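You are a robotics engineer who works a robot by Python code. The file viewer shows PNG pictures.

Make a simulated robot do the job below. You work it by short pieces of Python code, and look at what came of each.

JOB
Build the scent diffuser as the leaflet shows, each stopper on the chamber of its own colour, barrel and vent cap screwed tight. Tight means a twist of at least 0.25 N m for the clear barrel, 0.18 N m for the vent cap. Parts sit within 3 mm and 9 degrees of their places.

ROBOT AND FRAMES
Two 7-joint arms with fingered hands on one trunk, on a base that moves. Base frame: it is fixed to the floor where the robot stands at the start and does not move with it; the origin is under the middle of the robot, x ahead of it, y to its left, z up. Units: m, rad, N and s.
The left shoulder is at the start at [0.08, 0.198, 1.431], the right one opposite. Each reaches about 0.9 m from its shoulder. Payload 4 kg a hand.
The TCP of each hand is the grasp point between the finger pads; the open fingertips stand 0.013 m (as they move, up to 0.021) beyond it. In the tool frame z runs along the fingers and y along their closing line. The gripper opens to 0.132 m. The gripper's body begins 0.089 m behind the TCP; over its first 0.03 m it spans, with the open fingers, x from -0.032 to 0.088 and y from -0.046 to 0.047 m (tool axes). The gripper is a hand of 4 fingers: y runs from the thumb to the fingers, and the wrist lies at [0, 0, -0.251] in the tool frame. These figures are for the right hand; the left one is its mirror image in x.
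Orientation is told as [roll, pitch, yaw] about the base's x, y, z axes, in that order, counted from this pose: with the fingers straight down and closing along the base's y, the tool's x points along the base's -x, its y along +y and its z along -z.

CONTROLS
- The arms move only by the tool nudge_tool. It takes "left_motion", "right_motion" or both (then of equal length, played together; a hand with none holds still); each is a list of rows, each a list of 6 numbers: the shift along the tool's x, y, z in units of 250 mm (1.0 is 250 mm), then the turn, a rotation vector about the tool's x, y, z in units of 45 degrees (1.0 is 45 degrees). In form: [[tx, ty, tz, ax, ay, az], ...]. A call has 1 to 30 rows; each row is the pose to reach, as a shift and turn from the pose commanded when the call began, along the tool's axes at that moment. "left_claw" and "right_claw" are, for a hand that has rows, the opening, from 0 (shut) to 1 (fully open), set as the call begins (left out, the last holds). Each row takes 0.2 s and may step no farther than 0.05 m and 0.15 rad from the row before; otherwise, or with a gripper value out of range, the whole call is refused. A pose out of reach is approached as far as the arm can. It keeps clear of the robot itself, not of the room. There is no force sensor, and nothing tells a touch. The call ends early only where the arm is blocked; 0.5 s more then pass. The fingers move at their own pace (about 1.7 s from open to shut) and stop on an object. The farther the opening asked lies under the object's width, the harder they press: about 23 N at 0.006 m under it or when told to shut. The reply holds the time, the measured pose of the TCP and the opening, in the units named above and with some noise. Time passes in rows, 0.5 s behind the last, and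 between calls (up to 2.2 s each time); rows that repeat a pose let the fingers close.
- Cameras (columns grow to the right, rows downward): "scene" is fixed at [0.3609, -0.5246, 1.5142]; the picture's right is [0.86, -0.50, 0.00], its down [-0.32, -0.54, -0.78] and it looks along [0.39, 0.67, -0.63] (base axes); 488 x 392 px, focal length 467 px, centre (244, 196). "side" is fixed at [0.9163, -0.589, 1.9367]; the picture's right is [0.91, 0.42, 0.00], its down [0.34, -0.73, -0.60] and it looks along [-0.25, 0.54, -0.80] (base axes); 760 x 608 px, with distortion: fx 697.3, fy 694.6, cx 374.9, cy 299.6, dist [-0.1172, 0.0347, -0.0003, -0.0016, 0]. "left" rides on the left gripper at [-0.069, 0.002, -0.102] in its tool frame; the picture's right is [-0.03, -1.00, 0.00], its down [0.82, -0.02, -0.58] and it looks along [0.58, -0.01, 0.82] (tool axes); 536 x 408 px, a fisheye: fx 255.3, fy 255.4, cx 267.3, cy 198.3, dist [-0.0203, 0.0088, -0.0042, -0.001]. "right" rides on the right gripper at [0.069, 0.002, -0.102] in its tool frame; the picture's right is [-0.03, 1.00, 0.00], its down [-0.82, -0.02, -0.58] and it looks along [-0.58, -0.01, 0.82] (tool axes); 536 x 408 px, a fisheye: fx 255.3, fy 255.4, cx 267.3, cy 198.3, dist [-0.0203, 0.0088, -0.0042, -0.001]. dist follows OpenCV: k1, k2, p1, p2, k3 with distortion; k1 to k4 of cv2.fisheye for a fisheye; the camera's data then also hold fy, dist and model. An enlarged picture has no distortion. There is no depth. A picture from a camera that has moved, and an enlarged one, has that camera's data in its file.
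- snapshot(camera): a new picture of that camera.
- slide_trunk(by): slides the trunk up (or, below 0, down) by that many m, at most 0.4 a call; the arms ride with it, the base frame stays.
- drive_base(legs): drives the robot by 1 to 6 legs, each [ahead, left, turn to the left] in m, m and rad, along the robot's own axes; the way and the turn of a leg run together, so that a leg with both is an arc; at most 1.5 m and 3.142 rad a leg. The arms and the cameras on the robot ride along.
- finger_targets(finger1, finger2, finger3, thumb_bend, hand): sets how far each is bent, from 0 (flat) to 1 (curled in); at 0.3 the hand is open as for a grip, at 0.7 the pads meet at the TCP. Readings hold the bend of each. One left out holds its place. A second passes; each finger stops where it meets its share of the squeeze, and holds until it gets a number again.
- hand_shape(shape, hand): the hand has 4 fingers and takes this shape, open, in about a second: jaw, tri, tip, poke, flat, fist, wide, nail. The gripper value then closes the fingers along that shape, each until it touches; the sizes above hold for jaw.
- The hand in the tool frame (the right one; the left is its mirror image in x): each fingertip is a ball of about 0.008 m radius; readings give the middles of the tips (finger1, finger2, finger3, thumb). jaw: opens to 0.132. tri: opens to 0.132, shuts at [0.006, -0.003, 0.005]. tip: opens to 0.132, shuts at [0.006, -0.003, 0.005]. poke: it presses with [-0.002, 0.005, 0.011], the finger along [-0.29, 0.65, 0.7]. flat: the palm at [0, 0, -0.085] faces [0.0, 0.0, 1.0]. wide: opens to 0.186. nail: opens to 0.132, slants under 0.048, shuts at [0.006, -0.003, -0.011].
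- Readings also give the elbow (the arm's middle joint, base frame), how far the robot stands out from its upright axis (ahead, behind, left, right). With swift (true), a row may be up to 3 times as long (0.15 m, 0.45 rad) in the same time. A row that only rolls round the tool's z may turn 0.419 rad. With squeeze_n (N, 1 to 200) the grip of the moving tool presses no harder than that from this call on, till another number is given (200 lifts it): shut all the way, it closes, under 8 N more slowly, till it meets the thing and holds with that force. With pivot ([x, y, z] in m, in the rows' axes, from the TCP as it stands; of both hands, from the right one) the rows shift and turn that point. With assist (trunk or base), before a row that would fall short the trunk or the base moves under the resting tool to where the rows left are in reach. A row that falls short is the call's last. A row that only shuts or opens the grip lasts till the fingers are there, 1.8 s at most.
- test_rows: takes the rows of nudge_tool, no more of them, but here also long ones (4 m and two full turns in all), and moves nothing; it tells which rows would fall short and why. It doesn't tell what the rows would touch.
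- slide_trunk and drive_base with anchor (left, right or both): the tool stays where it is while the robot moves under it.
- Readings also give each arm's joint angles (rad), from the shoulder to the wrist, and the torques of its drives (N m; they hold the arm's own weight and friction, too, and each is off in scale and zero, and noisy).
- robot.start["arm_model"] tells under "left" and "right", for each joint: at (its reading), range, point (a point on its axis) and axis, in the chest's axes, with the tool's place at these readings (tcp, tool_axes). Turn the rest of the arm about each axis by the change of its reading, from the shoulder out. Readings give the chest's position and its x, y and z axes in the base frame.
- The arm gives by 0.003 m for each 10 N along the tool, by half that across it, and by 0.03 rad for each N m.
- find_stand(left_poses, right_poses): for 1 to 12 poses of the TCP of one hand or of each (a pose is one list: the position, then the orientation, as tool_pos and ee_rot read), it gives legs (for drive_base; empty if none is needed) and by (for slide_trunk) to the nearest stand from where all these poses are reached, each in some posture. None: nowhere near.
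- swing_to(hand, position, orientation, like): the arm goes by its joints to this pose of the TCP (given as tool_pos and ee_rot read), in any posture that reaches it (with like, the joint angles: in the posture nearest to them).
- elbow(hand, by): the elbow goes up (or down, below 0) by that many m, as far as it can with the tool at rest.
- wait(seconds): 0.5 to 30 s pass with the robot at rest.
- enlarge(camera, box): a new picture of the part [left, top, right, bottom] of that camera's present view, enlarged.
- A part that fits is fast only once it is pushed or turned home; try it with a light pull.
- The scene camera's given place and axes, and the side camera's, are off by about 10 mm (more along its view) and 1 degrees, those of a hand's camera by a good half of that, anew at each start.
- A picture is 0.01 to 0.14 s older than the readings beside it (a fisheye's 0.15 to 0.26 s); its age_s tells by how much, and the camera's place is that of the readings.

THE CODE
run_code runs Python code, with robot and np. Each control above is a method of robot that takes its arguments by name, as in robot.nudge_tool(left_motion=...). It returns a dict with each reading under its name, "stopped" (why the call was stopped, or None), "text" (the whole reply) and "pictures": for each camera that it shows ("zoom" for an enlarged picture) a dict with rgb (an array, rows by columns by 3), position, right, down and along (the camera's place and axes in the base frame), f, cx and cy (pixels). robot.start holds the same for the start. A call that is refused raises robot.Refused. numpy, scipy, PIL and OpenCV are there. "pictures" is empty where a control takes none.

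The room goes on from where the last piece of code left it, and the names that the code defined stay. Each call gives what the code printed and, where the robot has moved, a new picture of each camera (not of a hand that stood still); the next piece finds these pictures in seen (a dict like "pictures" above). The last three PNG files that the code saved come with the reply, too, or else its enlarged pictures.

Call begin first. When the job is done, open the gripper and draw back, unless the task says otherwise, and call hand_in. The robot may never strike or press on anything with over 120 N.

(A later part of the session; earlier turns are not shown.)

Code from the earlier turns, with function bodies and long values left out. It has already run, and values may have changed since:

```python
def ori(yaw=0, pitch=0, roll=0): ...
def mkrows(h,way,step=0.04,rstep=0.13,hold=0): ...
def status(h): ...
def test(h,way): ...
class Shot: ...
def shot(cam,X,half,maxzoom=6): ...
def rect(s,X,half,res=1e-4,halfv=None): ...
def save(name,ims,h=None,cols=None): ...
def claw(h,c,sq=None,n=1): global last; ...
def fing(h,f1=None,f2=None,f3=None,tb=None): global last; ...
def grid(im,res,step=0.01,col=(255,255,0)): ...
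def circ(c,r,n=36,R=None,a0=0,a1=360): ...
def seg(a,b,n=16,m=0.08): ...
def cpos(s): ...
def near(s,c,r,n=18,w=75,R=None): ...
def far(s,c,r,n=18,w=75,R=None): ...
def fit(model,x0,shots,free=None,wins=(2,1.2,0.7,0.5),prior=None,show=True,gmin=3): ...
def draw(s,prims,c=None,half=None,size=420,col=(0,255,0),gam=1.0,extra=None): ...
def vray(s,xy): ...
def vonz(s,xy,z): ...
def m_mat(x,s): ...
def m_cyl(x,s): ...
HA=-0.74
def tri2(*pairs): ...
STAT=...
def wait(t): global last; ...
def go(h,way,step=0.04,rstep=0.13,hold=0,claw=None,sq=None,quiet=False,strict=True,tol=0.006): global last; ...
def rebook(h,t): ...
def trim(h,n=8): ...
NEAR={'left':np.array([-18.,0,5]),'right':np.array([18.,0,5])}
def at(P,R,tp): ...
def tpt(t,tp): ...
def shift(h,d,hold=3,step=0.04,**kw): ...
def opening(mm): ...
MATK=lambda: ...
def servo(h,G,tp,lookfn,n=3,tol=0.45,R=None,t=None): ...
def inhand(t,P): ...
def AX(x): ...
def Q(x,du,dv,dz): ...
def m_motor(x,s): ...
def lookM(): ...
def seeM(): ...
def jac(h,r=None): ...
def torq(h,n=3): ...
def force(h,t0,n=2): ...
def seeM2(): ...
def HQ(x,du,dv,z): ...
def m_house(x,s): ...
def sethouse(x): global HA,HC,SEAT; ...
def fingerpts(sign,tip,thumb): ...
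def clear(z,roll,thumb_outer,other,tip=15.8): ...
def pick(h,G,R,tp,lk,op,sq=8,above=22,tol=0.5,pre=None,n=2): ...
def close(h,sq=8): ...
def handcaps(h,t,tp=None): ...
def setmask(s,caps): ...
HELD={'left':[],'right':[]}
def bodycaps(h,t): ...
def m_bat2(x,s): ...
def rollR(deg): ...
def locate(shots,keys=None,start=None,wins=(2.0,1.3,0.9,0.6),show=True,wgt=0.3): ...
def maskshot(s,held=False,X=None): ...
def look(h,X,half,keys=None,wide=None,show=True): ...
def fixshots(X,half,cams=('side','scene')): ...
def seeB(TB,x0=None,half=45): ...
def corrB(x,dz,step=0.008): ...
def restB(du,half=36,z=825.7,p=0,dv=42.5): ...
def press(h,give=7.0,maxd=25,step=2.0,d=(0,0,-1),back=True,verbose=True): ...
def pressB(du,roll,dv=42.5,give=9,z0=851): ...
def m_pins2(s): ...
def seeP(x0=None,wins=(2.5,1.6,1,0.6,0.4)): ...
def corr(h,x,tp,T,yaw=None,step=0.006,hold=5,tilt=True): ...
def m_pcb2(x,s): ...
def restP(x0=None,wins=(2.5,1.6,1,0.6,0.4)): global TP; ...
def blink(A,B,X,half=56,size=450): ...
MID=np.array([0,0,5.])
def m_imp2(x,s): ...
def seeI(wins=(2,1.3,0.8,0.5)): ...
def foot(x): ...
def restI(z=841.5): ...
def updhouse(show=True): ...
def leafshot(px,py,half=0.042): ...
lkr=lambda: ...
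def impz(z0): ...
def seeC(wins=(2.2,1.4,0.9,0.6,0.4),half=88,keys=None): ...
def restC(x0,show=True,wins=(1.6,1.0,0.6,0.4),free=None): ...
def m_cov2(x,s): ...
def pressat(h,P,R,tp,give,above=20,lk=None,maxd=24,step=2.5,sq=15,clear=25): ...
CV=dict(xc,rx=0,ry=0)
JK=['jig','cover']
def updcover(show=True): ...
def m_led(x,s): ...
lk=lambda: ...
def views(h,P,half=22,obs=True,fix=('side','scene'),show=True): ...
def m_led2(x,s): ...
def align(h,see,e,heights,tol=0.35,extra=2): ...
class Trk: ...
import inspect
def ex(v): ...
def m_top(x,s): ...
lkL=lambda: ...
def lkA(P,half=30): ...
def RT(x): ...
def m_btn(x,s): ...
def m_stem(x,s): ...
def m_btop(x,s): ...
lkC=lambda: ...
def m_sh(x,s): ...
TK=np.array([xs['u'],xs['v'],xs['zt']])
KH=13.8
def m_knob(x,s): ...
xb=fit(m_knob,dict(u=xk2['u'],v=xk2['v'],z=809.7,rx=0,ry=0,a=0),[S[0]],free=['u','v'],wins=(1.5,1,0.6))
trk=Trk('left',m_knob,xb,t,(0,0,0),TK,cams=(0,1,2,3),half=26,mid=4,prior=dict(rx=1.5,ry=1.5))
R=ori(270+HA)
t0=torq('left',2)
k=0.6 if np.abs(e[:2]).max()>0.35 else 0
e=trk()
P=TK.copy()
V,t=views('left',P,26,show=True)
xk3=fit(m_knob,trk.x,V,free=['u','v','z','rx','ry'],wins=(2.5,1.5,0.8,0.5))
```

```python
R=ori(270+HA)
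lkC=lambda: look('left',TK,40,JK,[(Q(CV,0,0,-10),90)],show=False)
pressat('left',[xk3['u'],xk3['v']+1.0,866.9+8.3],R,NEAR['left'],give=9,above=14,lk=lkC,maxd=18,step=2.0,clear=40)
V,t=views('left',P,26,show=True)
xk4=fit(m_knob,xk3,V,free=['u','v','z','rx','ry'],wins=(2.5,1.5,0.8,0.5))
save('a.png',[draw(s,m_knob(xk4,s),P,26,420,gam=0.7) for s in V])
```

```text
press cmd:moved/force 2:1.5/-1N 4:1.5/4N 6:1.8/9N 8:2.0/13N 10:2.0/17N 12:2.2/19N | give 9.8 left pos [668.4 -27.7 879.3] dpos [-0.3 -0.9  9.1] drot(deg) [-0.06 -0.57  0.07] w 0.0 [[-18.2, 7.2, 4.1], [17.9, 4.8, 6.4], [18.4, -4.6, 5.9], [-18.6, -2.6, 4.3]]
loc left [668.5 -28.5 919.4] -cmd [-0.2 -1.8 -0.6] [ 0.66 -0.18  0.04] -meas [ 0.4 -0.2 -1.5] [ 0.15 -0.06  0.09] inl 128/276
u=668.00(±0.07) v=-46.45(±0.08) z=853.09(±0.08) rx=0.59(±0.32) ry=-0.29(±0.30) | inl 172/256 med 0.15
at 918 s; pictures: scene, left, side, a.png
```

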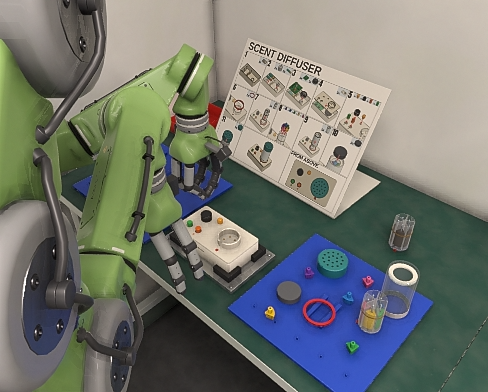

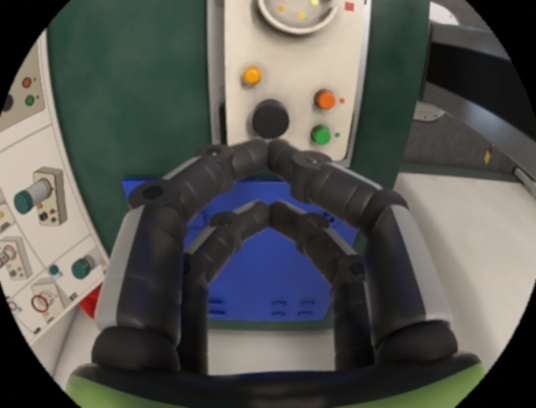

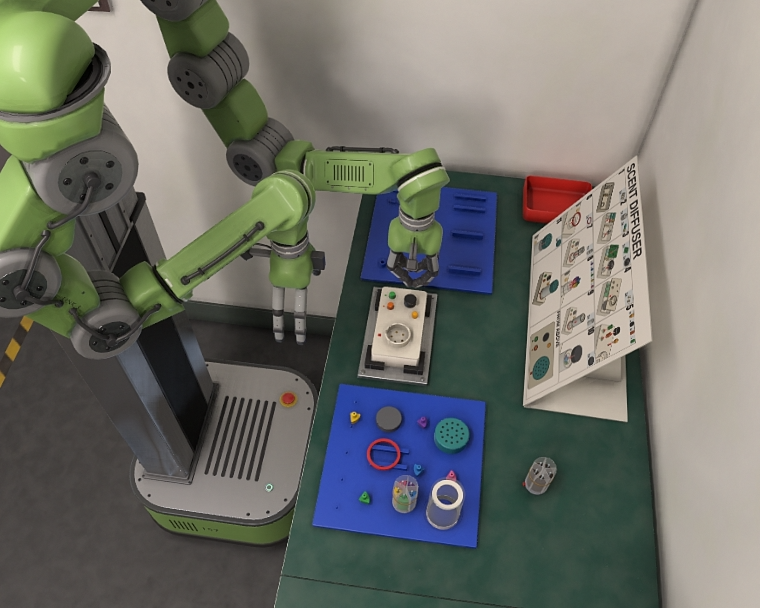

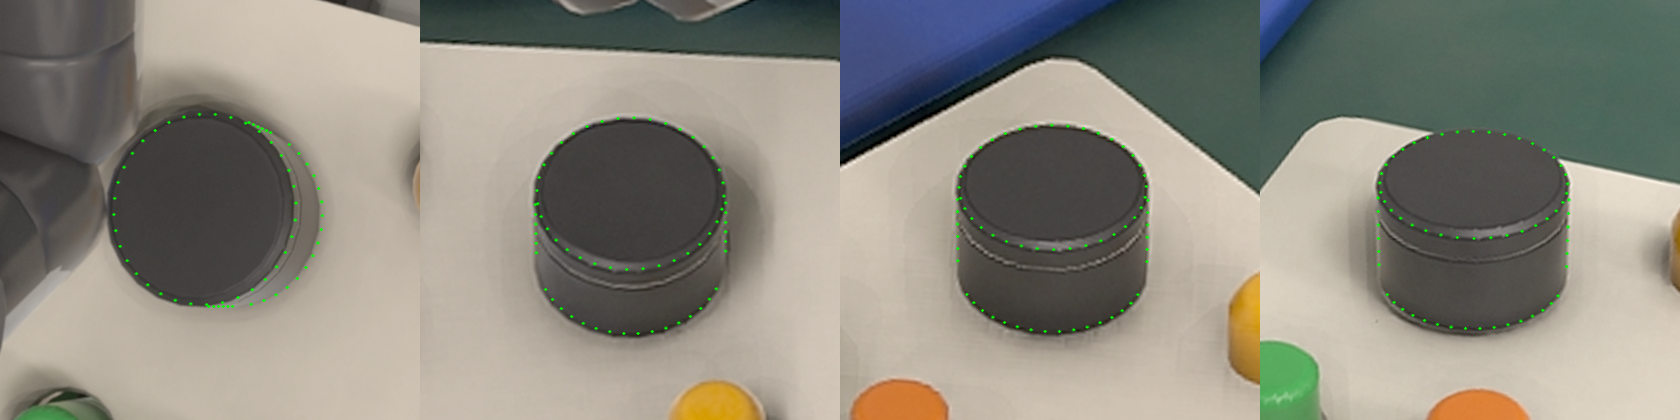

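```python
PB=dict(yellow=(600,-265,822),filt=(665,-275,816),purple=(714.7,-278.7,822),cap=(767,-298.5,820),ring=(655,-345,816),blue=(715,-375,822),pink=(775,-385,822),green=(632.3,-430.2,822),cart=(700,-440,845),barrel=(775,-445,860))
HB=dict(yellow=28,filt=40,purple=28,cap=45,ring=50,blue=28,pink=28,green=28,cart=60,barrel=75)
SB={k:[shot(c,np.array(PB[k])/1000,HB[k]/1000) for c in ('side','scene')] for k in PB}
ks=list(PB)
save('a.png',[draw(SB[k][i],[],PB[k],HB[k],330,gam=0.8) for i in (0,1) for k in ks[:5]],cols=5)
save('b.png',[draw(SB[k][i],[],PB[k],HB[k],330,gam=0.8) for i in (0,1) for k in ks[5:]],cols=5)
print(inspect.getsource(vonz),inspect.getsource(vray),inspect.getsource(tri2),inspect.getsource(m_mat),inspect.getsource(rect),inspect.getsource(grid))
```

```text
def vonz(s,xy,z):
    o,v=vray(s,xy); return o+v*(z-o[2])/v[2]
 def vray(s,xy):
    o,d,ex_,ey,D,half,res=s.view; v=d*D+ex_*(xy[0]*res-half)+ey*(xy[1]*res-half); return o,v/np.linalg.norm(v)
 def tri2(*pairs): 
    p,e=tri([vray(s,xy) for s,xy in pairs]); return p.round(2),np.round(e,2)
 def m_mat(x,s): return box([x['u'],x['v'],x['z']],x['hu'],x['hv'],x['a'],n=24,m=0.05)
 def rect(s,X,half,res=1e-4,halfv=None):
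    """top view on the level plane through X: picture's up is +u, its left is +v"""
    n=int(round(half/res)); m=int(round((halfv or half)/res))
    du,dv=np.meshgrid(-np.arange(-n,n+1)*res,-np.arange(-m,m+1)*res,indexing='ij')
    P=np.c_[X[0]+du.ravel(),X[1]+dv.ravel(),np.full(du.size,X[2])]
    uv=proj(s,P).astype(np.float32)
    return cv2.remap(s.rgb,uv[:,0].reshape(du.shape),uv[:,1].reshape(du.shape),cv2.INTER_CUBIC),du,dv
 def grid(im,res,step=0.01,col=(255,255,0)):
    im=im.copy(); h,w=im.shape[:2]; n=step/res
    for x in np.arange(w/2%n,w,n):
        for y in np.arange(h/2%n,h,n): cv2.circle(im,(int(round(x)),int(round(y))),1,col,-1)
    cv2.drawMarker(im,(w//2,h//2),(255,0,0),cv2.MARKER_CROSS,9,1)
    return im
at 918 s; pictures: a.png, b.png
```

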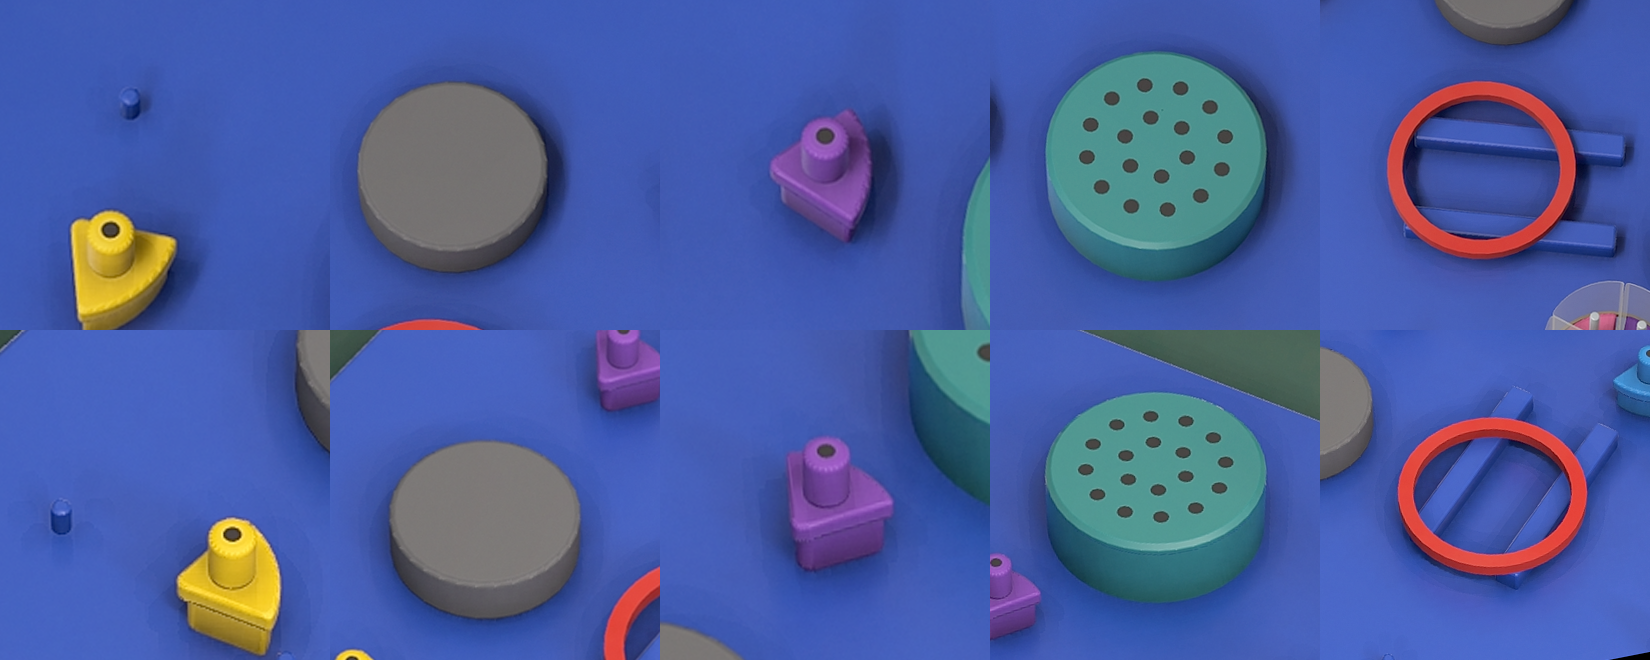

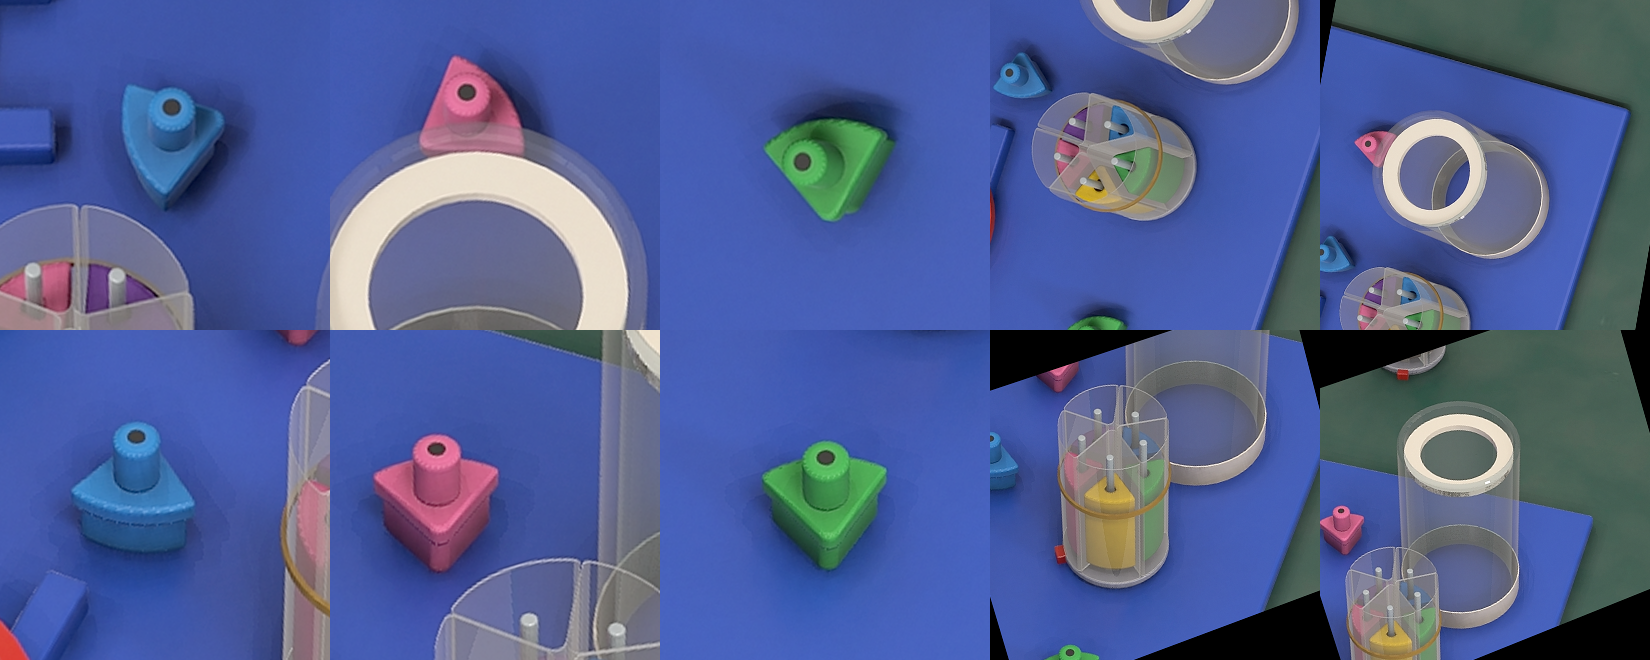

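```python
px=dict(yellow=[(110,230),(232,204)],purple=[(825-660,135),(826-660,120)],blue=[(171,106),(136,106)],pink=[(466-330,92),(437-330,119)],green=[(802-660,161),(826-660,127)])
NUB={}
for k,p in px.items():
    for i in (0,1): draw(SB[k][i],[],PB[k],HB[k],330)
    NUB[k],er=tri2((SB[k][0],p[0]),(SB[k][1],p[1])); print(k,NUB[k],er)
def ctr(k,p0,p1):
    for i in (0,1): draw(SB[k][i],[],PB[k],HB[k],330)
    r=tri2((SB[k][0],p0),(SB[k][1],p1)); print(k,r); return r[0]
cF=ctr('filt',(452-330,165),(485-330,185)); cC=ctr('cap',(1156-990,148),(1156-990,138)); cR=ctr('ring',(1481-1320,166),(1492-1320,161))
cK=ctr('cart',(1085-990,148),(1113-990,100)); cB=ctr('barrel',(1430-1320,168),(1459-1320,113)); cB0=ctr('barrel',(1490-1320,203),(1460-1320,248)); cK0=ctr('cart',(1143-990,168),(1116-990,217))
xF=fit(m_cyl,dict(u=cF[0],v=cF[1],r=23,zt=cF[2],zb=809.7),SB['filt'])
xC=fit(m_cyl,dict(u=cC[0],v=cC[1],r=29.5,zt=cC[2]-1,zb=809.7),SB['cap'])
def m_ring(x,s):
    R=RT(x); return [circ(Q(x,0,0,0),x['ro'],40,R),circ(Q(x,0,0,0),x['ri'],40,R),near(s,Q(x,0,0,-x['h']),x['ro'],16,60,R),far(s,Q(x,0,0,-x['h']),x['ri'],16,60,R)]
xR=fit(m_ring,dict(u=cR[0],v=cR[1],z=cR[2],ro=28.5,ri=24.5,h=3.5,rx=0,ry=0),SB['ring'])
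save('a.png',[draw(s,m(x,s),None,None,400,gam=0.8) for i in (0,1) for k,m,x in [('filt',m_cyl,xF),('cap',m_cyl,xC),('ring',m_ring,xR)] for s in [SB[k][i]]],cols=3)
```

```text
yellow [ 594.05 -284.35  833.18] [0.01 0.01]
purple [ 714.7  -278.84  833.44] [0.07 0.07]
blue [ 716.21 -369.07  833.39] [0.08 0.08]
pink [ 771.6  -375.79  833.48] [0.08 0.08]
green [ 632.27 -430.3   833.36] [0.1 0.1]
filt (array([ 654.81, -278.82,  821.53]), array([0.37, 0.37]))
cap (array([ 767.27, -298.59,  830.47]), array([0.09, 0.09]))
ring (array([ 654.02, -347.82,  821.03]), array([0.17, 0.17]))
cart (array([ 698.06, -424.93,  878.13]), array([0.11, 0.11]))
barrel (array([ 764.21, -436.07,  901.81]), array([0.13, 0.13]))
barrel (array([ 761.52, -436.59,  814.77]), array([0.04, 0.04]))
cart (array([ 697.46, -424.73,  811.94]), array([0.81, 0.81]))
u=654.81(±0.04) v=-278.96(±0.07) r=22.78(±0.03) zt=822.28(±0.12) zb=810.25(±0.20) | inl 100/104 med 0.06
u=767.13(±0.05) v=-298.50(±0.05) r=29.86(±0.03) zt=829.88(±0.10) zb=809.46(±0.14) | inl 101/104 med 0.02
u=654.01(±0.03) v=-347.89(±0.04) z=821.34(±0.07) ro=28.45(±0.03) ri=23.83(±0.03) h=4.12(±0.10) rx=0.10(±0.17) ry=-0.04(±0.13) | inl 215/224 med 0.03
at 918 s; pictures: a.png
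```

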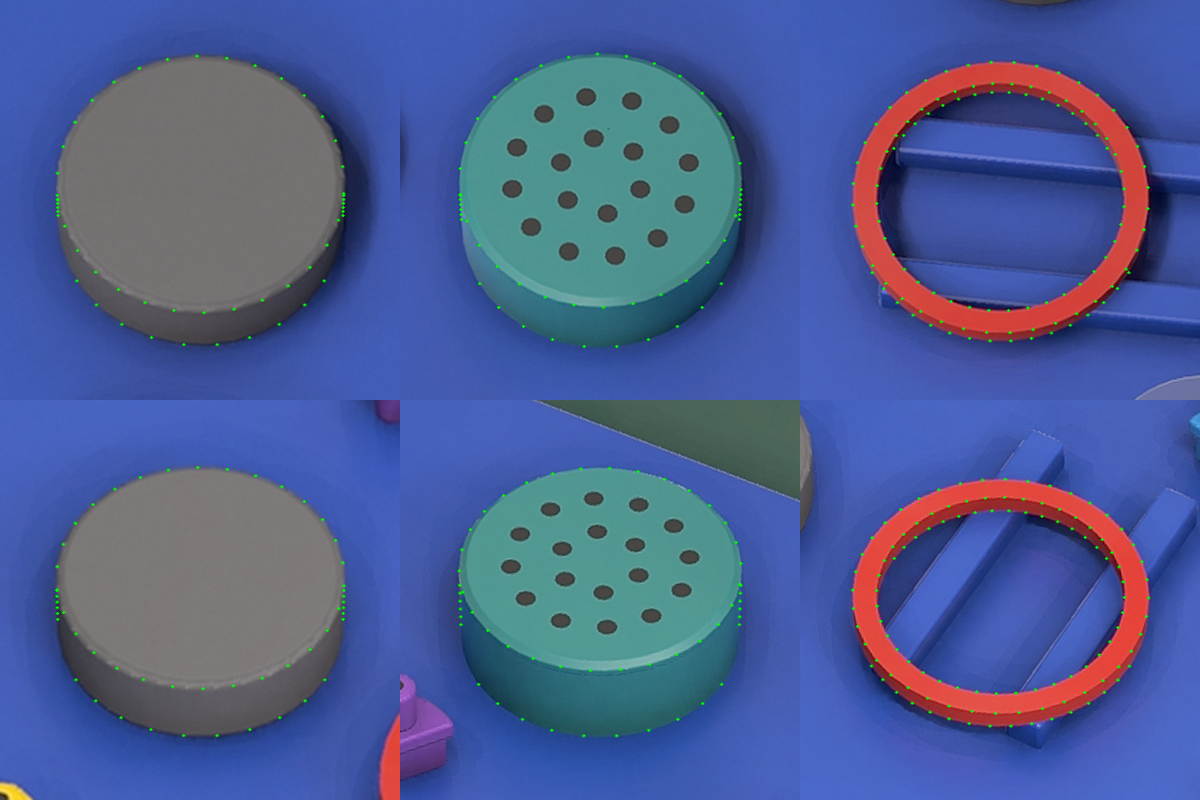

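```python
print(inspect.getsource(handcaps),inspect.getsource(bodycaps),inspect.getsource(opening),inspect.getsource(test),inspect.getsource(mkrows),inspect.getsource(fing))
SK=[shot(c,np.array([698,-425,845])/1000,0.05) for c in ('side','scene')]
SL=[shot(c,np.array([762,-436,858])/1000,0.062) for c in ('side','scene')]
save('a.png',[draw(s,[],[698,-425,845],45,800,gam=0.8) for s in SK])
save('b.png',[draw(s,[],[762,-436,858],60,800,gam=0.8) for s in SL])
```

```text
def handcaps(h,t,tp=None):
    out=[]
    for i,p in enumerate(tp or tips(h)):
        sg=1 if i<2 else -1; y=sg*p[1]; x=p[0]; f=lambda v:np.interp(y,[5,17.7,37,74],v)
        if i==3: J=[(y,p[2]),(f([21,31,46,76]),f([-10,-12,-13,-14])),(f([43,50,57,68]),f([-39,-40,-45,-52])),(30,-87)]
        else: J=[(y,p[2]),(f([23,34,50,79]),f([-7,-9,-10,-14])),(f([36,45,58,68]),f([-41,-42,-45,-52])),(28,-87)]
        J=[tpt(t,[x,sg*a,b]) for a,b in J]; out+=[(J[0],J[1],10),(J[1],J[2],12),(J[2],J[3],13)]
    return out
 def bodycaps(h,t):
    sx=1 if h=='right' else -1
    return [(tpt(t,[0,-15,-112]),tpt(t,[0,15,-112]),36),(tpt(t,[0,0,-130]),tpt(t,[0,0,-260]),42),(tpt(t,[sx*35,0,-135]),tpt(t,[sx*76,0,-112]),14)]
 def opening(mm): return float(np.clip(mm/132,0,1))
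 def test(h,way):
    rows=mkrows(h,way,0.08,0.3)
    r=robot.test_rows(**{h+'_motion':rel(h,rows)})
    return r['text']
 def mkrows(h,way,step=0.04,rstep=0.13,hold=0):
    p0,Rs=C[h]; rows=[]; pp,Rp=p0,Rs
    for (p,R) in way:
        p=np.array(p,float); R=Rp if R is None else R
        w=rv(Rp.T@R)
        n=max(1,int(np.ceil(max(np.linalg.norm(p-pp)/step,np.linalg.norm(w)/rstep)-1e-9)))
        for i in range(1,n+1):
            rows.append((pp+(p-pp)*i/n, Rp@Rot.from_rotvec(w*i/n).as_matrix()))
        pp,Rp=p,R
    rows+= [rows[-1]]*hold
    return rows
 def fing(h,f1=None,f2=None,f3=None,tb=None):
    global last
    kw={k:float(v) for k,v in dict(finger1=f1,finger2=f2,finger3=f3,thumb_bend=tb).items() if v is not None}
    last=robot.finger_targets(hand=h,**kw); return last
at 918 s; pictures: a.png, b.png
```

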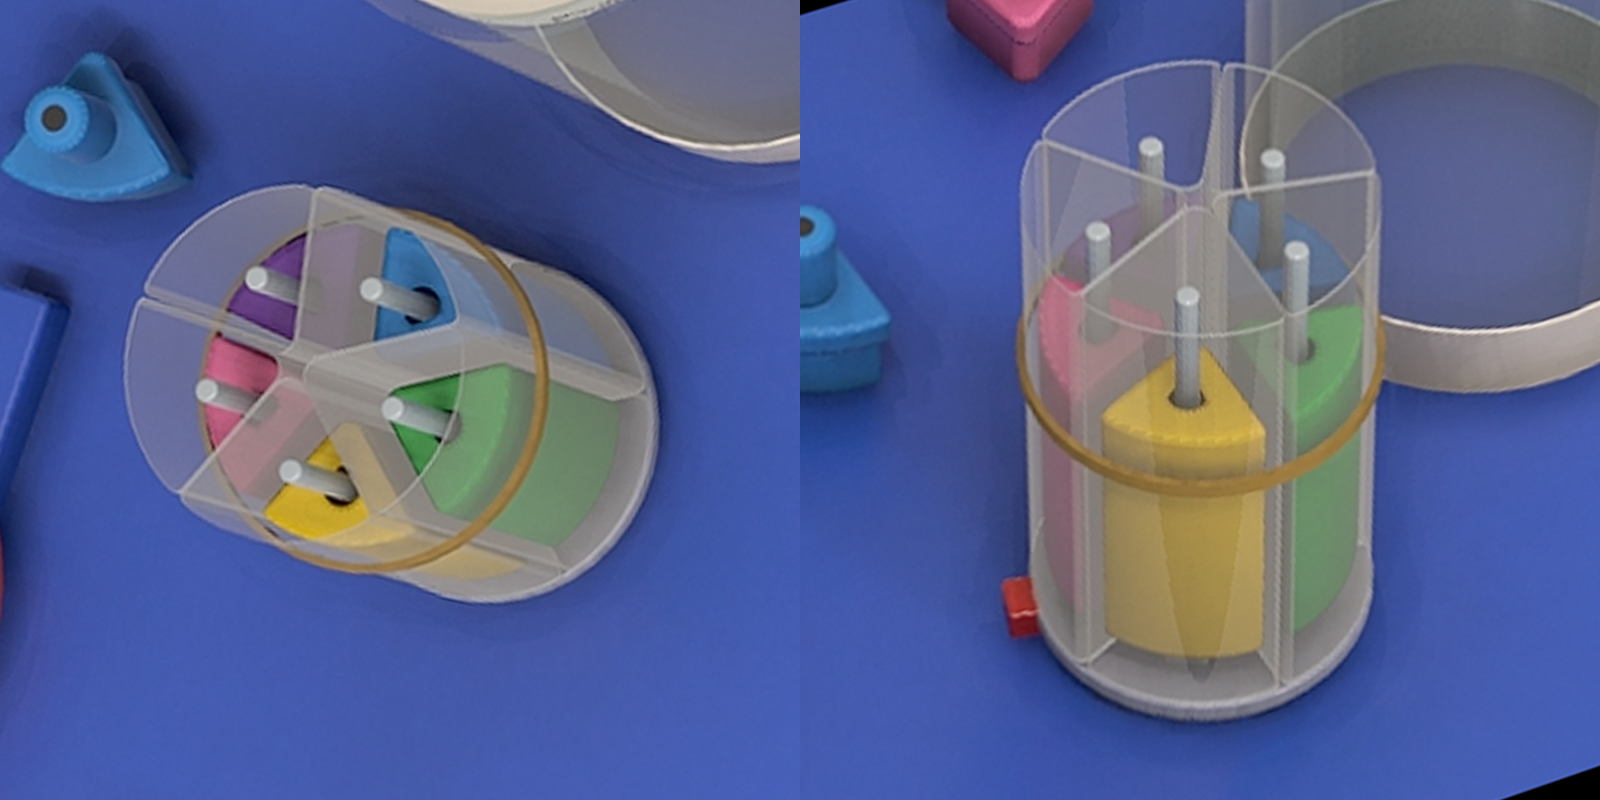

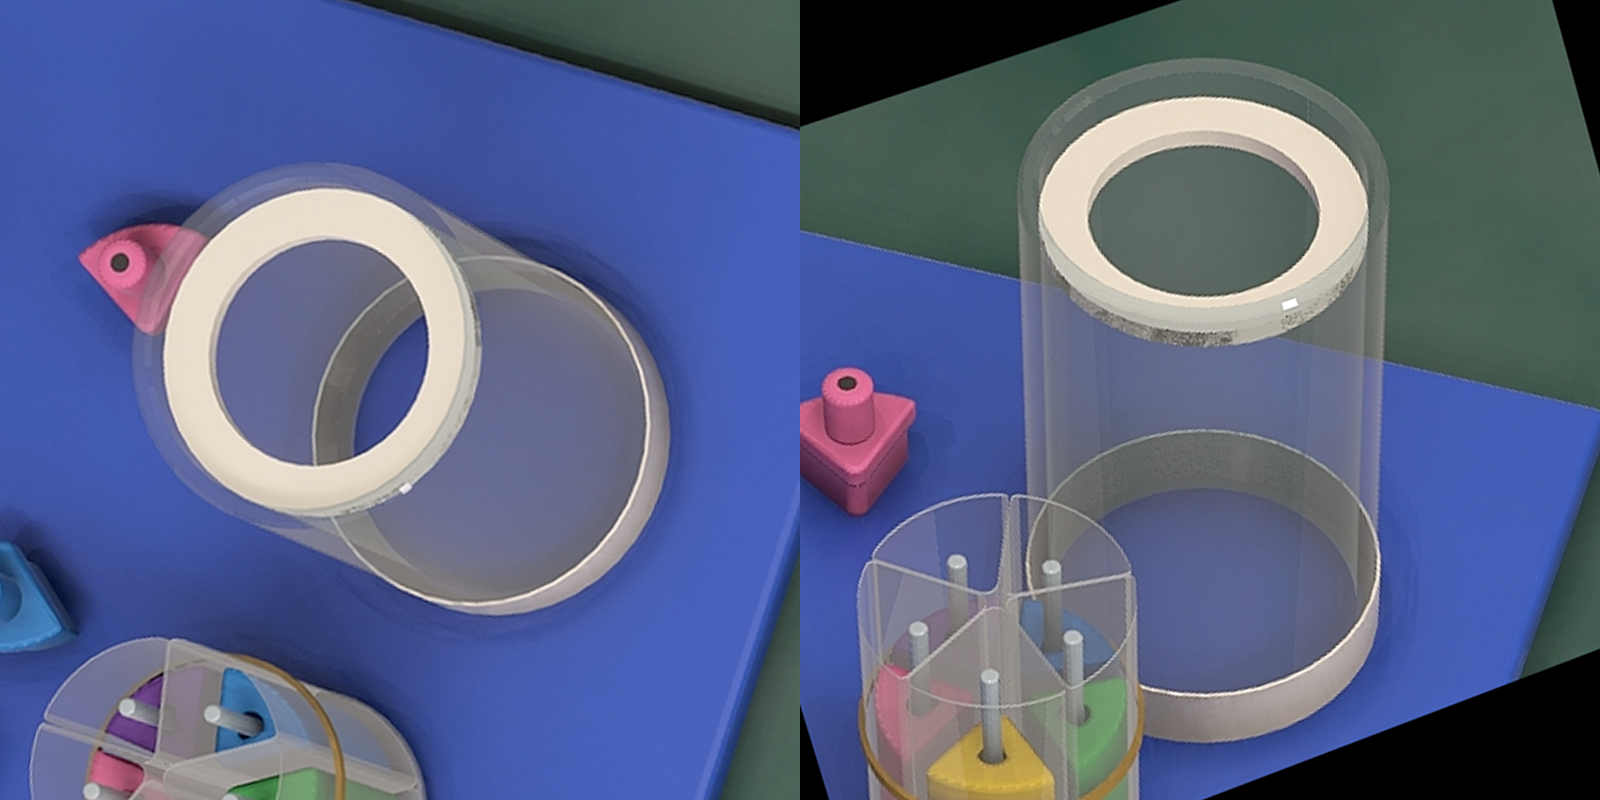

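```python
pins=dict(purple=[(257,278),(351,146)],blue=[(372,290),(473,158)],green=[(393,408),(496,249)],yellow=[(290,471),(387,296)],pink=[(207,390),(298,231)])
PT={k:tri2((SK[0],p[0]),(SK[1],p[1]))[0] for k,p in pins.items()}; c=np.mean(list(PT.values()),0); print('centre',c)
for k,p in PT.items(): d=p-c; print(k,p,np.hypot(d[0],d[1]).round(2),np.degrees(np.arctan2(d[1],d[0])).round(1))
for p in [((315,187),(424,63)),((142,294),(242,138)),((182,493),(283,293))]:
    q=tri2((SK[0],p[0]),(SK[1],p[1]))[0]; d=q-c; print('rim',q,np.hypot(d[0],d[1]).round(2),np.degrees(np.arctan2(d[1],d[0])).round(1))
def m_cart(x,s):
    R=RT(x); Ra=AX(x); P=[]
    for k in range(5):
        a=72*k; P+=[circ(Q(x,0,0,x['H']),x['rt'],8,Ra,a-30,a+30), circ(Q(x,x['rp']*np.cos(np.radians(a)),x['rp']*np.sin(np.radians(a)),x['hp']),1.2,6,R)]
    P+=[near(s,Q(x,0,0,0),x['rb'],20,70,R),near(s,Q(x,0,0,x['hb']-0.7),x['rr'],16,70,R)]
    return P
aK=np.degrees(np.arctan2(*(PT['pink']-c)[[1,0]]))
xK=fit(m_cart,dict(u=c[0],v=c[1],z=809.7,a=aK,rx=0,ry=0,H=68.4,rt=19.3,rp=11,hp=c[2]-809.7,rb=19.7,hb=42,rr=20.3),SK,free=['u','v','a','H','rt','rp','hp','rb','hb','rr'],wins=(2,1.3,0.8,0.5,0.4))
def m_bar(x,s):
    R=RT(x)
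    return [circ(Q(x,0,0,x['hl']),x['rl'],30,R),far(s,Q(x,0,0,x['hl']),x['ri'],24,100,R),far(s,Q(x,0,0,x['H']),x['ro'],24,90,R),near(s,Q(x,0,0,0),x['rb'],20,70,R),near(s,Q(x,0,0,x['hb']),x['rb'],20,70,R)]
xB=fit(m_bar,dict(u=763,v=-436.3,z=809.7,a=0,rx=0,ry=0,H=96,hl=92,rl=15.5,ri=23.3,ro=26.5,rb=26.8,hb=10),SL,free=['u','v','H','hl','rl','ri','ro','rb','hb'],wins=(3,2,1.3,0.8,0.5))
save('a.png',[draw(s,m_cart(xK,s),[698,-425,845],45,600,gam=0.8) for s in SK]+[draw(s,m_bar(xB,s),[762,-436,858],60,600,gam=0.8) for s in SL],cols=2)
```

```text
centre [ 698.072 -425.064  876.838]
purple [ 705.75 -416.52  876.85] 11.49 48.1
blue [ 708.48 -429.81  876.94] 11.44 -24.5
green [ 696.97 -436.46  876.86] 11.45 -95.5
yellow [ 686.83 -427.4   876.77] 11.48 -168.3
pink [ 692.33 -415.13  876.77] 11.47 120.0
rim [ 717.18 -420.97  880.19] 19.54 12.1
rim [ 700.06 -405.76  880.35] 19.41 84.1
rim [ 680.78 -417.61  880.24] 18.83 156.7
u=698.11(±0.04) v=-424.95(±0.04) a=120.14(±0.27) H=70.82(±0.10) rt=19.65(±0.04) rp=11.50(±0.05) hp=67.03(±0.12) rb=18.98(±0.07) hb=43.85(±0.23) rr=20.38(±0.11) | inl 187/212 med 0.06
u=763.29(±0.04) v=-436.04(±0.03) H=92.47(±0.13) hl=87.30(±0.07) rl=16.88(±0.04) ri=23.94(±0.04) ro=26.92(±0.06) rb=27.49(±0.06) hb=11.40(±0.15) | inl 205/236 med 0.04
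at 918 s; pictures: a.png
```

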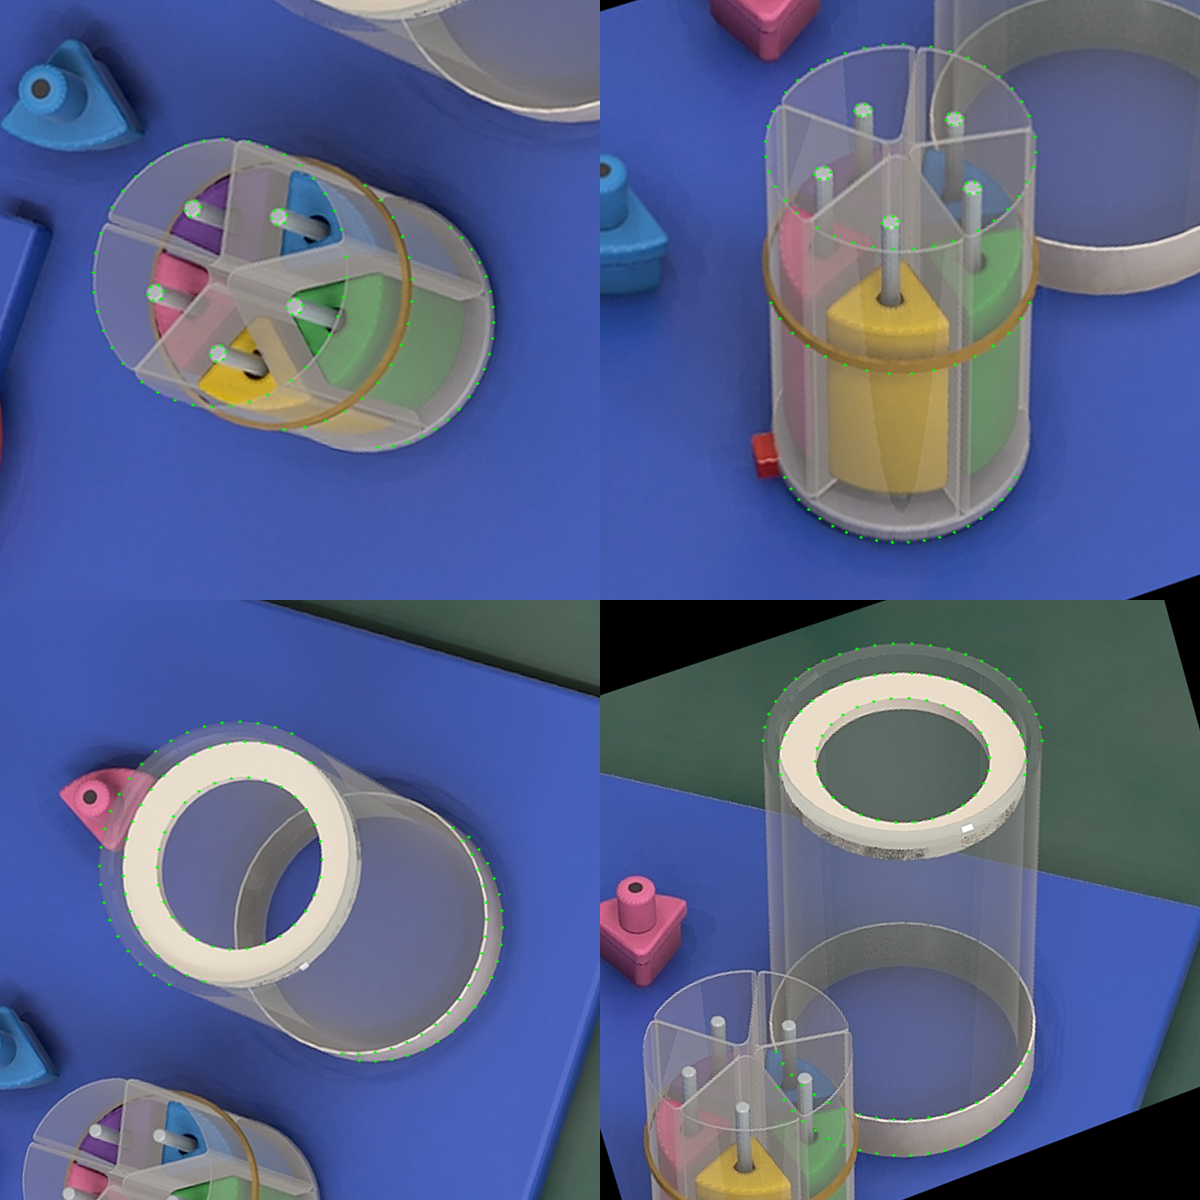

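```python
for k in NUB: SB[k]=[shot(c,(NUB[k]-[0,0,10])/1000,0.02) for c in ('side','scene')]
def wedge(x,dz,ro,g,n=7,which=(0,1,2),rn=11.5):
    """outline of a sector (outer radius ro, sides set in by g) in the stopper's frame: origin on the nub axis, +x outward"""
    P=[]; Ra=AX(x); c=Q(x,-rn,0,dz); h=np.degrees(np.arcsin(g/ro))
    if 0 in which: P.append(circ(c,ro,n+2,Ra,-36+h+4,36-h-4))
    for w,sg in((1,1),(2,-1)):
        if w in which:
            d=Ra@np.array([np.cos(np.radians(36)),sg*np.sin(np.radians(36)),0]); nn=Ra@np.array([np.sin(np.radians(36)),-sg*np.cos(np.radians(36)),0])
            P.append(seg(c+nn*g+d*(g*1.376+2.5),c+nn*g+d*(ro-2),n,0.0))
    return P
def facing(x,s):
    d=cpos(s)-Q(x,0,0,0); d=AX(x).T@d; d=d[:2]/np.linalg.norm(d[:2])
    return [d@n for n in([1,0],[-np.sin(np.radians(36)),np.cos(np.radians(36))],[-np.sin(np.radians(36)),-np.cos(np.radians(36))])]
def m_stop(x,s):
    """origin: foot of the plug on the nub's axis"""
    R=RT(x); f=facing(dict(x,a=x.get('a0',x['a']),u=x.get('u0',x['u']),v=x.get('v0',x['v']),rx=0,ry=0,z=850),s)
    P=[circ(Q(x,0,0,x['H']),1.35,8,R),far(s,Q(x,0,0,x['H']-0.5),x['rn']-0.25,10,80,R),near(s,Q(x,0,0,x['hf']),x['rn'],8,60,R)]
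    P+=wedge(x,x['hf']-0.5,x['rf'],x['gf'],which=[i for i in range(3) if f[i]<0.0])
    P+=wedge(x,x['hp'],x['rf'],x['gf'],which=[i for i in range(3) if f[i]>=0.0])
    P+=wedge(x,0.3,x['rp'],x['gp'],which=[i for i in range(3) if f[i]>0.45])
    return P
A0=dict(yellow=-40,purple=20,blue=205,pink=25,green=15)
ims=[]
for k in NUB:
    s=SB[k][0]; im,_,_=rect(s,np.array([NUB[k][0],NUB[k][1],823])/1000,0.018,1e-4); ims.append(grid(im,1e-4,0.005))
for k in NUB:
    s=SB[k][1]; im,_,_=rect(s,np.array([NUB[k][0],NUB[k][1],823])/1000,0.018,1e-4); ims.append(grid(im,1e-4,0.005))
save('a.png',ims,cols=5); print(list(NUB))
```

```text
['yellow', 'purple', 'blue', 'pink', 'green']
at 918 s; pictures: a.png
```

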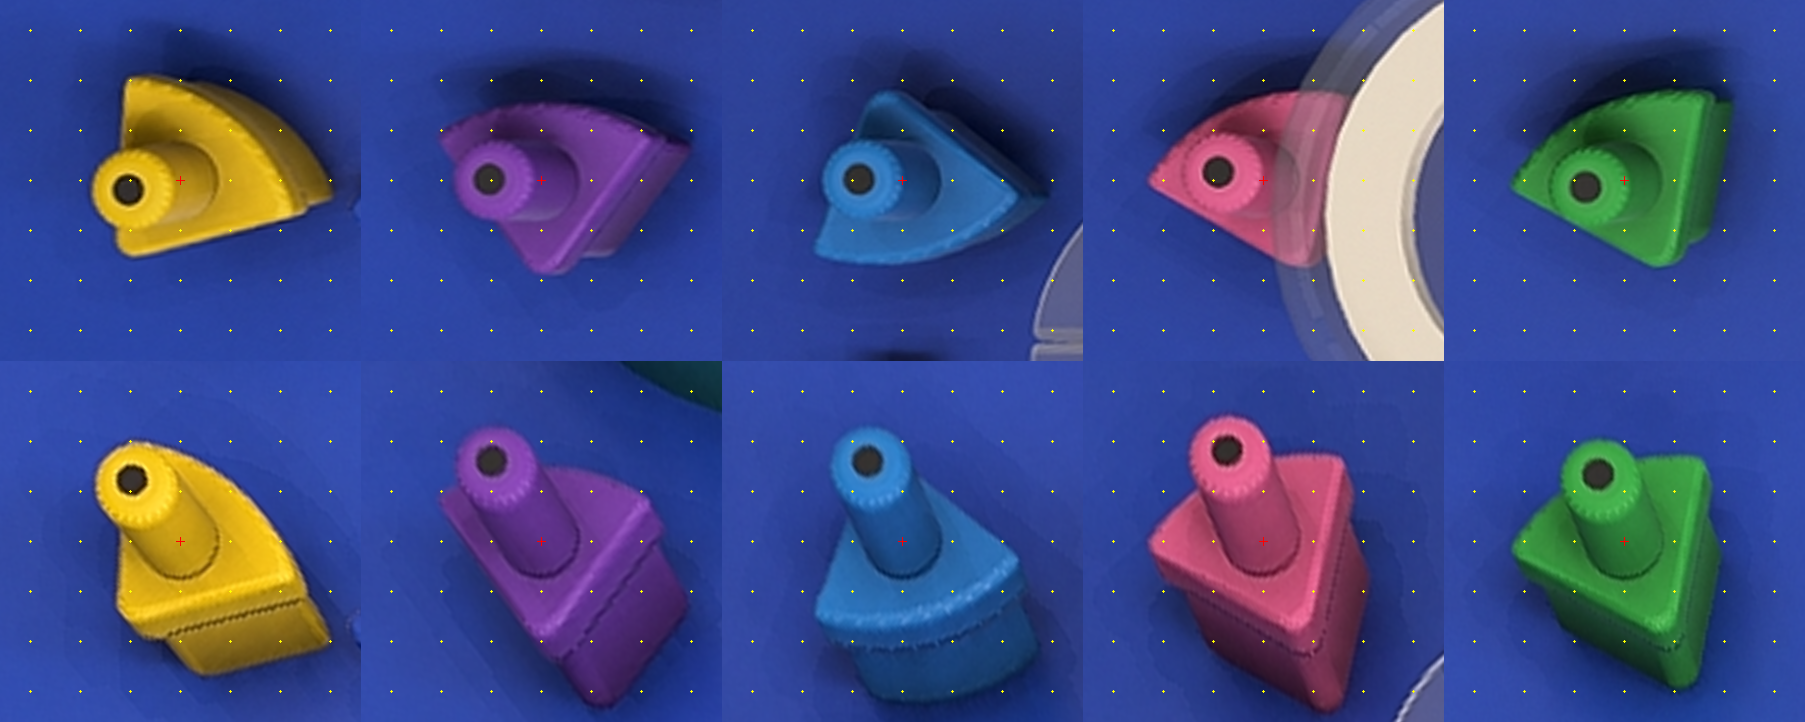

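```python
A0=dict(yellow=-38,purple=4,blue=192,pink=27,green=27)
XS={}; ims=[]
def stopmodel(a0,u0,v0): return lambda x,s: m_stop(dict(x,a0=a0,u0=u0,v0=v0),s)
for k in NUB:
    x0=dict(u=NUB[k][0],v=NUB[k][1],z=809.7,a=A0[k],rx=0,ry=0,H=23.7,rn=4.0,hf=13.6,hp=10,rf=19.3,gf=0.8,rp=18.3,gp=1.7)
    m=stopmodel(A0[k],*NUB[k][:2])
    XS[k]=fit(m,x0,SB[k] if k!='pink' else SB[k],free=['u','v','a','H','rn','hf','hp','rf','gf','rp','gp'],wins=(1.2,0.8,0.5,0.4),prior=dict(H=.3,rn=.3,hf=1,hp=1,rf=1,gf=1,rp=1,gp=1))
    ims.append([draw(s,m(XS[k],s),NUB[k]-[0,0,11],17,350,gam=0.8) for s in SB[k]])
save('a.png',[i[0] for i in ims]+[i[1] for i in ims],cols=5)
```

```text
code121:4: RuntimeWarning: invalid value encountered in arcsin
  P=[]; Ra=AX(x); c=Q(x,-rn,0,dz); h=np.degrees(np.arcsin(g/ro))
u=594.00(±0.07) v=-284.28(±0.10) a=-39.22(±0.59) H=23.58(±0.19) rn=4.00(±0.08) hf=13.35(±0.24) hp=10.10(±0.22) rf=19.49(±0.12) gf=0.54(±0.09) rp=17.77(±0.13) gp=1.69(±0.13) | inl 105/114 med 0.06
u=714.54(±0.08) v=-278.94(±0.07) a=-0.94(±0.53) H=23.75(±0.16) rn=3.95(±0.07) hf=13.63(±0.14) hp=10.32(±0.23) rf=19.36(±0.10) gf=0.74(±0.10) rp=18.30(±1.00) gp=1.89(±0.12) | inl 103/112 med 0.04
u=716.19(±0.10) v=-369.15(±0.08) a=195.51(±0.61) H=23.61(±0.19) rn=3.90(±0.08) hf=13.30(±0.23) hp=10.17(±0.19) rf=19.37(±0.15) gf=0.49(±0.11) rp=17.19(±0.14) gp=1.70(±0.12) | inl 104/114 med 0.05
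u=771.71(±0.10) v=-375.66(±0.07) a=24.16(±0.56) H=23.70(±0.16) rn=3.94(±0.09) hf=13.51(±0.18) hp=10.38(±0.25) rf=19.39(±0.11) gf=0.55(±0.12) rp=18.30(±1.00) gp=1.74(±0.10) | inl 93/119 med 0.06
u=632.11(±0.08) v=-430.33(±0.06) a=25.32(±0.46) H=23.76(±0.20) rn=3.90(±0.08) hf=13.43(±0.21) hp=12.98(±0.28) rf=19.45(±0.10) gf=0.56(±0.12) rp=18.30(±1.00) gp=1.77(±0.08) | inl 110/119 med 0.05
at 918 s; pictures: a.png
```

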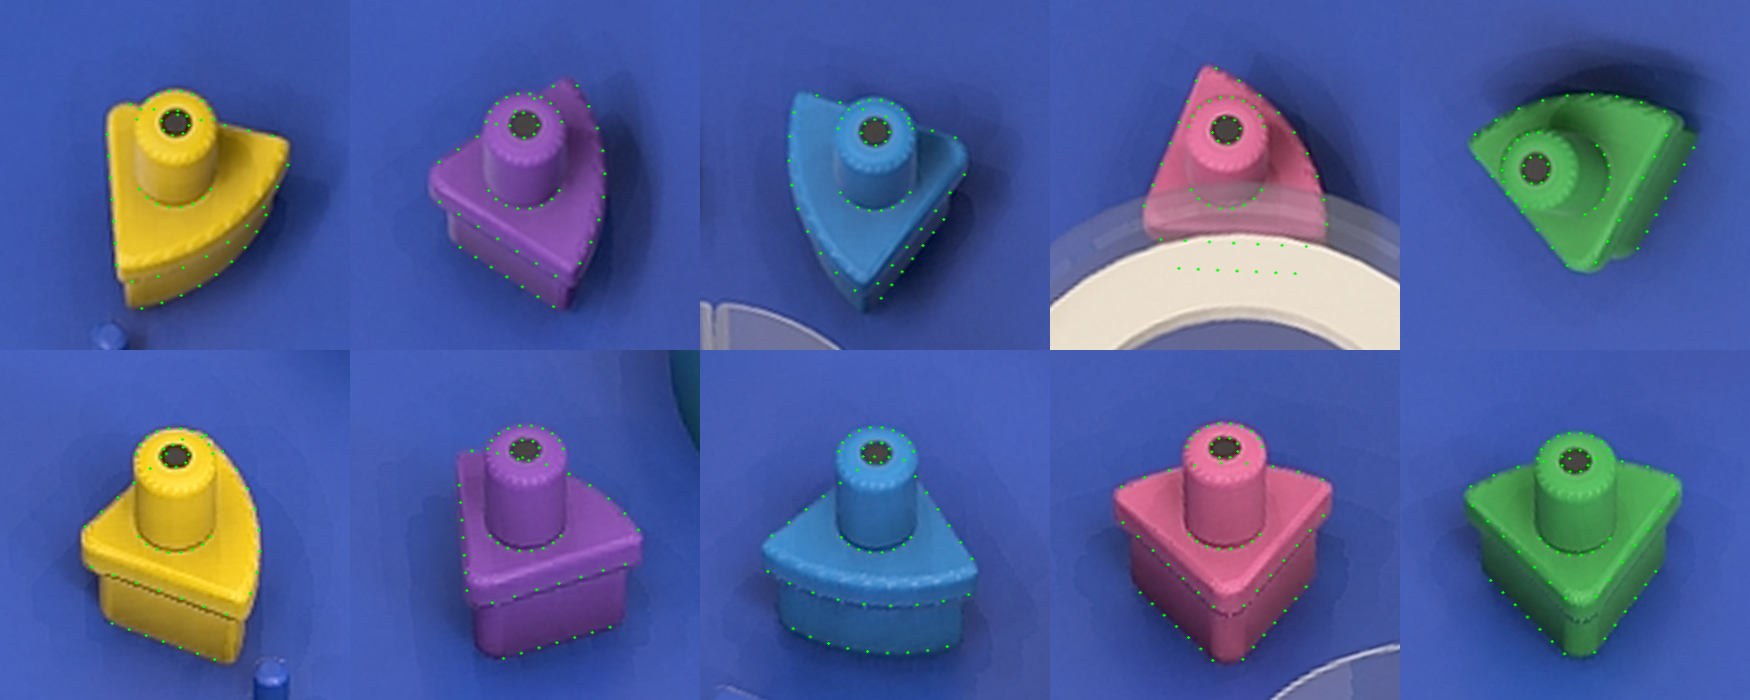

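```python
SH=dict(H=23.7,rn=3.95,hf=13.45,hp=10.2,rf=19.4,gf=0.55,rp=17.7,gp=1.75)
for k in XS: XS[k].update(SH)
SM=[shot(c,np.array([690,-370,810])/1000,0.19) for c in ('side','scene')]
draw(SM[0],[],[690,-370,810],190,760); 
# mat corners from the side camera's full picture
s0=Shot(); 
def mk(k): 
    x=XS[k]; m=stopmodel(x['a'],x['u'],x['v']); return lambda s:m(x,s)
for k in XS: STAT['B_'+k]=mk(k)
STAT['B_filt']=lambda s:m_cyl(xF,s); STAT['B_cap']=lambda s:m_cyl(xC,s); STAT['B_ring']=lambda s:m_ring(xR,s)
STAT['B_bar']=lambda s:m_bar(xB,s)[:2]+m_bar(xB,s)[3:]; STAT['B_cart']=lambda s:m_cart(xK,s)
BK=lambda:[k for k in STAT if k.startswith('B_')]+(['matB'] if 'matB' in STAT else [])
OB={k:[(XS[k]['u'],XS[k]['v'],12,823.2),(XS[k]['u'],XS[k]['v'],4,833.4)] for k in XS}
OB.update(filt=[(xF['u'],xF['v'],22.8,822.3)],cap=[(xC['u'],xC['v'],29.9,831.4)],ring=[(xR['u'],xR['v'],28.5,821.4)],cart=[(xK['u'],xK['v'],20.5,880.5)],barrel=[(xB['u'],xB['v'],27.3,902.2)])
OBC=dict(knob=[(668,-46.4,11.8,866.9)],lamp=[(679.4,-75.2,6,862.2)],org=[(632.2,-59.8,6,861)],grn=[(631.9,-34.3,6,861)])
def fcaps(t,y1,y2):
    """capsules of the fingers; y1: ball centres of the pair at x=+18, y2: of the pair at x=-18"""
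    out=[]
    for x,y in((18,y1),(-18,y2)):
        f=lambda v:np.interp(y,[5,17.7,37,74],v)
        for sg in(1,-1):
            J=[(y,5),(f([23,34,50,79]),f([-8,-10,-11,-14])),(f([43,50,58,68]),f([-40,-41,-45,-52])),(30,-87)]
            J=[tpt(t,[x,sg*a,b]) for a,b in J]
            out+=[(J[0]+(J[1]-J[0])*k,8.3+2.2*k) for k in np.linspace(0,1,5)]+[(J[1]+(J[2]-J[1])*k,11) for k in np.linspace(0,1,6)]+[(J[2]+(J[3]-J[2])*k,12) for k in np.linspace(0,1,6)]
    return out
def clear(t,y1,y2,obs,skip=()):
    sp=fcaps(t,y1,y2); best={}
    for k,L in obs.items():
        if k in skip: continue
        best[k]=min(np.hypot(max(np.hypot(p[0]-u,p[1]-v)-r,0),max(p[2]-z,0))-rr for (u,v,r,z) in L for p,rr in sp)
    k=min(best,key=best.get); return round(best[k],1),k
GR=np.array([xR['u'],xR['v'],819.8])
for yaw in range(-90,91,15): print(yaw,clear(at(GR,ori(yaw),MID),38,38,OB,['ring']),clear(at(GR,ori(yaw),MID),30,30,OB,['ring']))
im,_,_=rect(SM[0],np.array([690,-370,812])/1000,0.16,4e-4); save('a.png',grid(im,4e-4,0.02))
```

```text
-90 (np.float64(-2.8), 'blue') (np.float64(2.8), 'blue')
-75 (np.float64(0.9), 'blue') (np.float64(4.0), 'blue')
-60 (np.float64(10.1), 'filt') (np.float64(9.7), 'filt')
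-45 (np.float64(-0.3), 'filt') (np.float64(1.7), 'filt')
-30 (np.float64(-6.5), 'filt') (np.float64(-2.0), 'filt')
-15 (np.float64(-5.7), 'filt') (np.float64(-0.7), 'filt')
0 (np.float64(-0.3), 'filt') (np.float64(1.6), 'cart')
15 (np.float64(-6.0), 'filt') (np.float64(-1.4), 'cart')
30 (np.float64(-6.2), 'filt') (np.float64(-1.9), 'filt')
45 (np.float64(-4.6), 'cart') (np.float64(-1.5), 'cart')
60 (np.float64(-0.1), 'cart') (np.float64(1.9), 'cart')
75 (np.float64(3.7), 'blue') (np.float64(7.1), 'blue')
90 (np.float64(-2.8), 'blue') (np.float64(2.8), 'blue')
at 918 s; pictures: a.png
```

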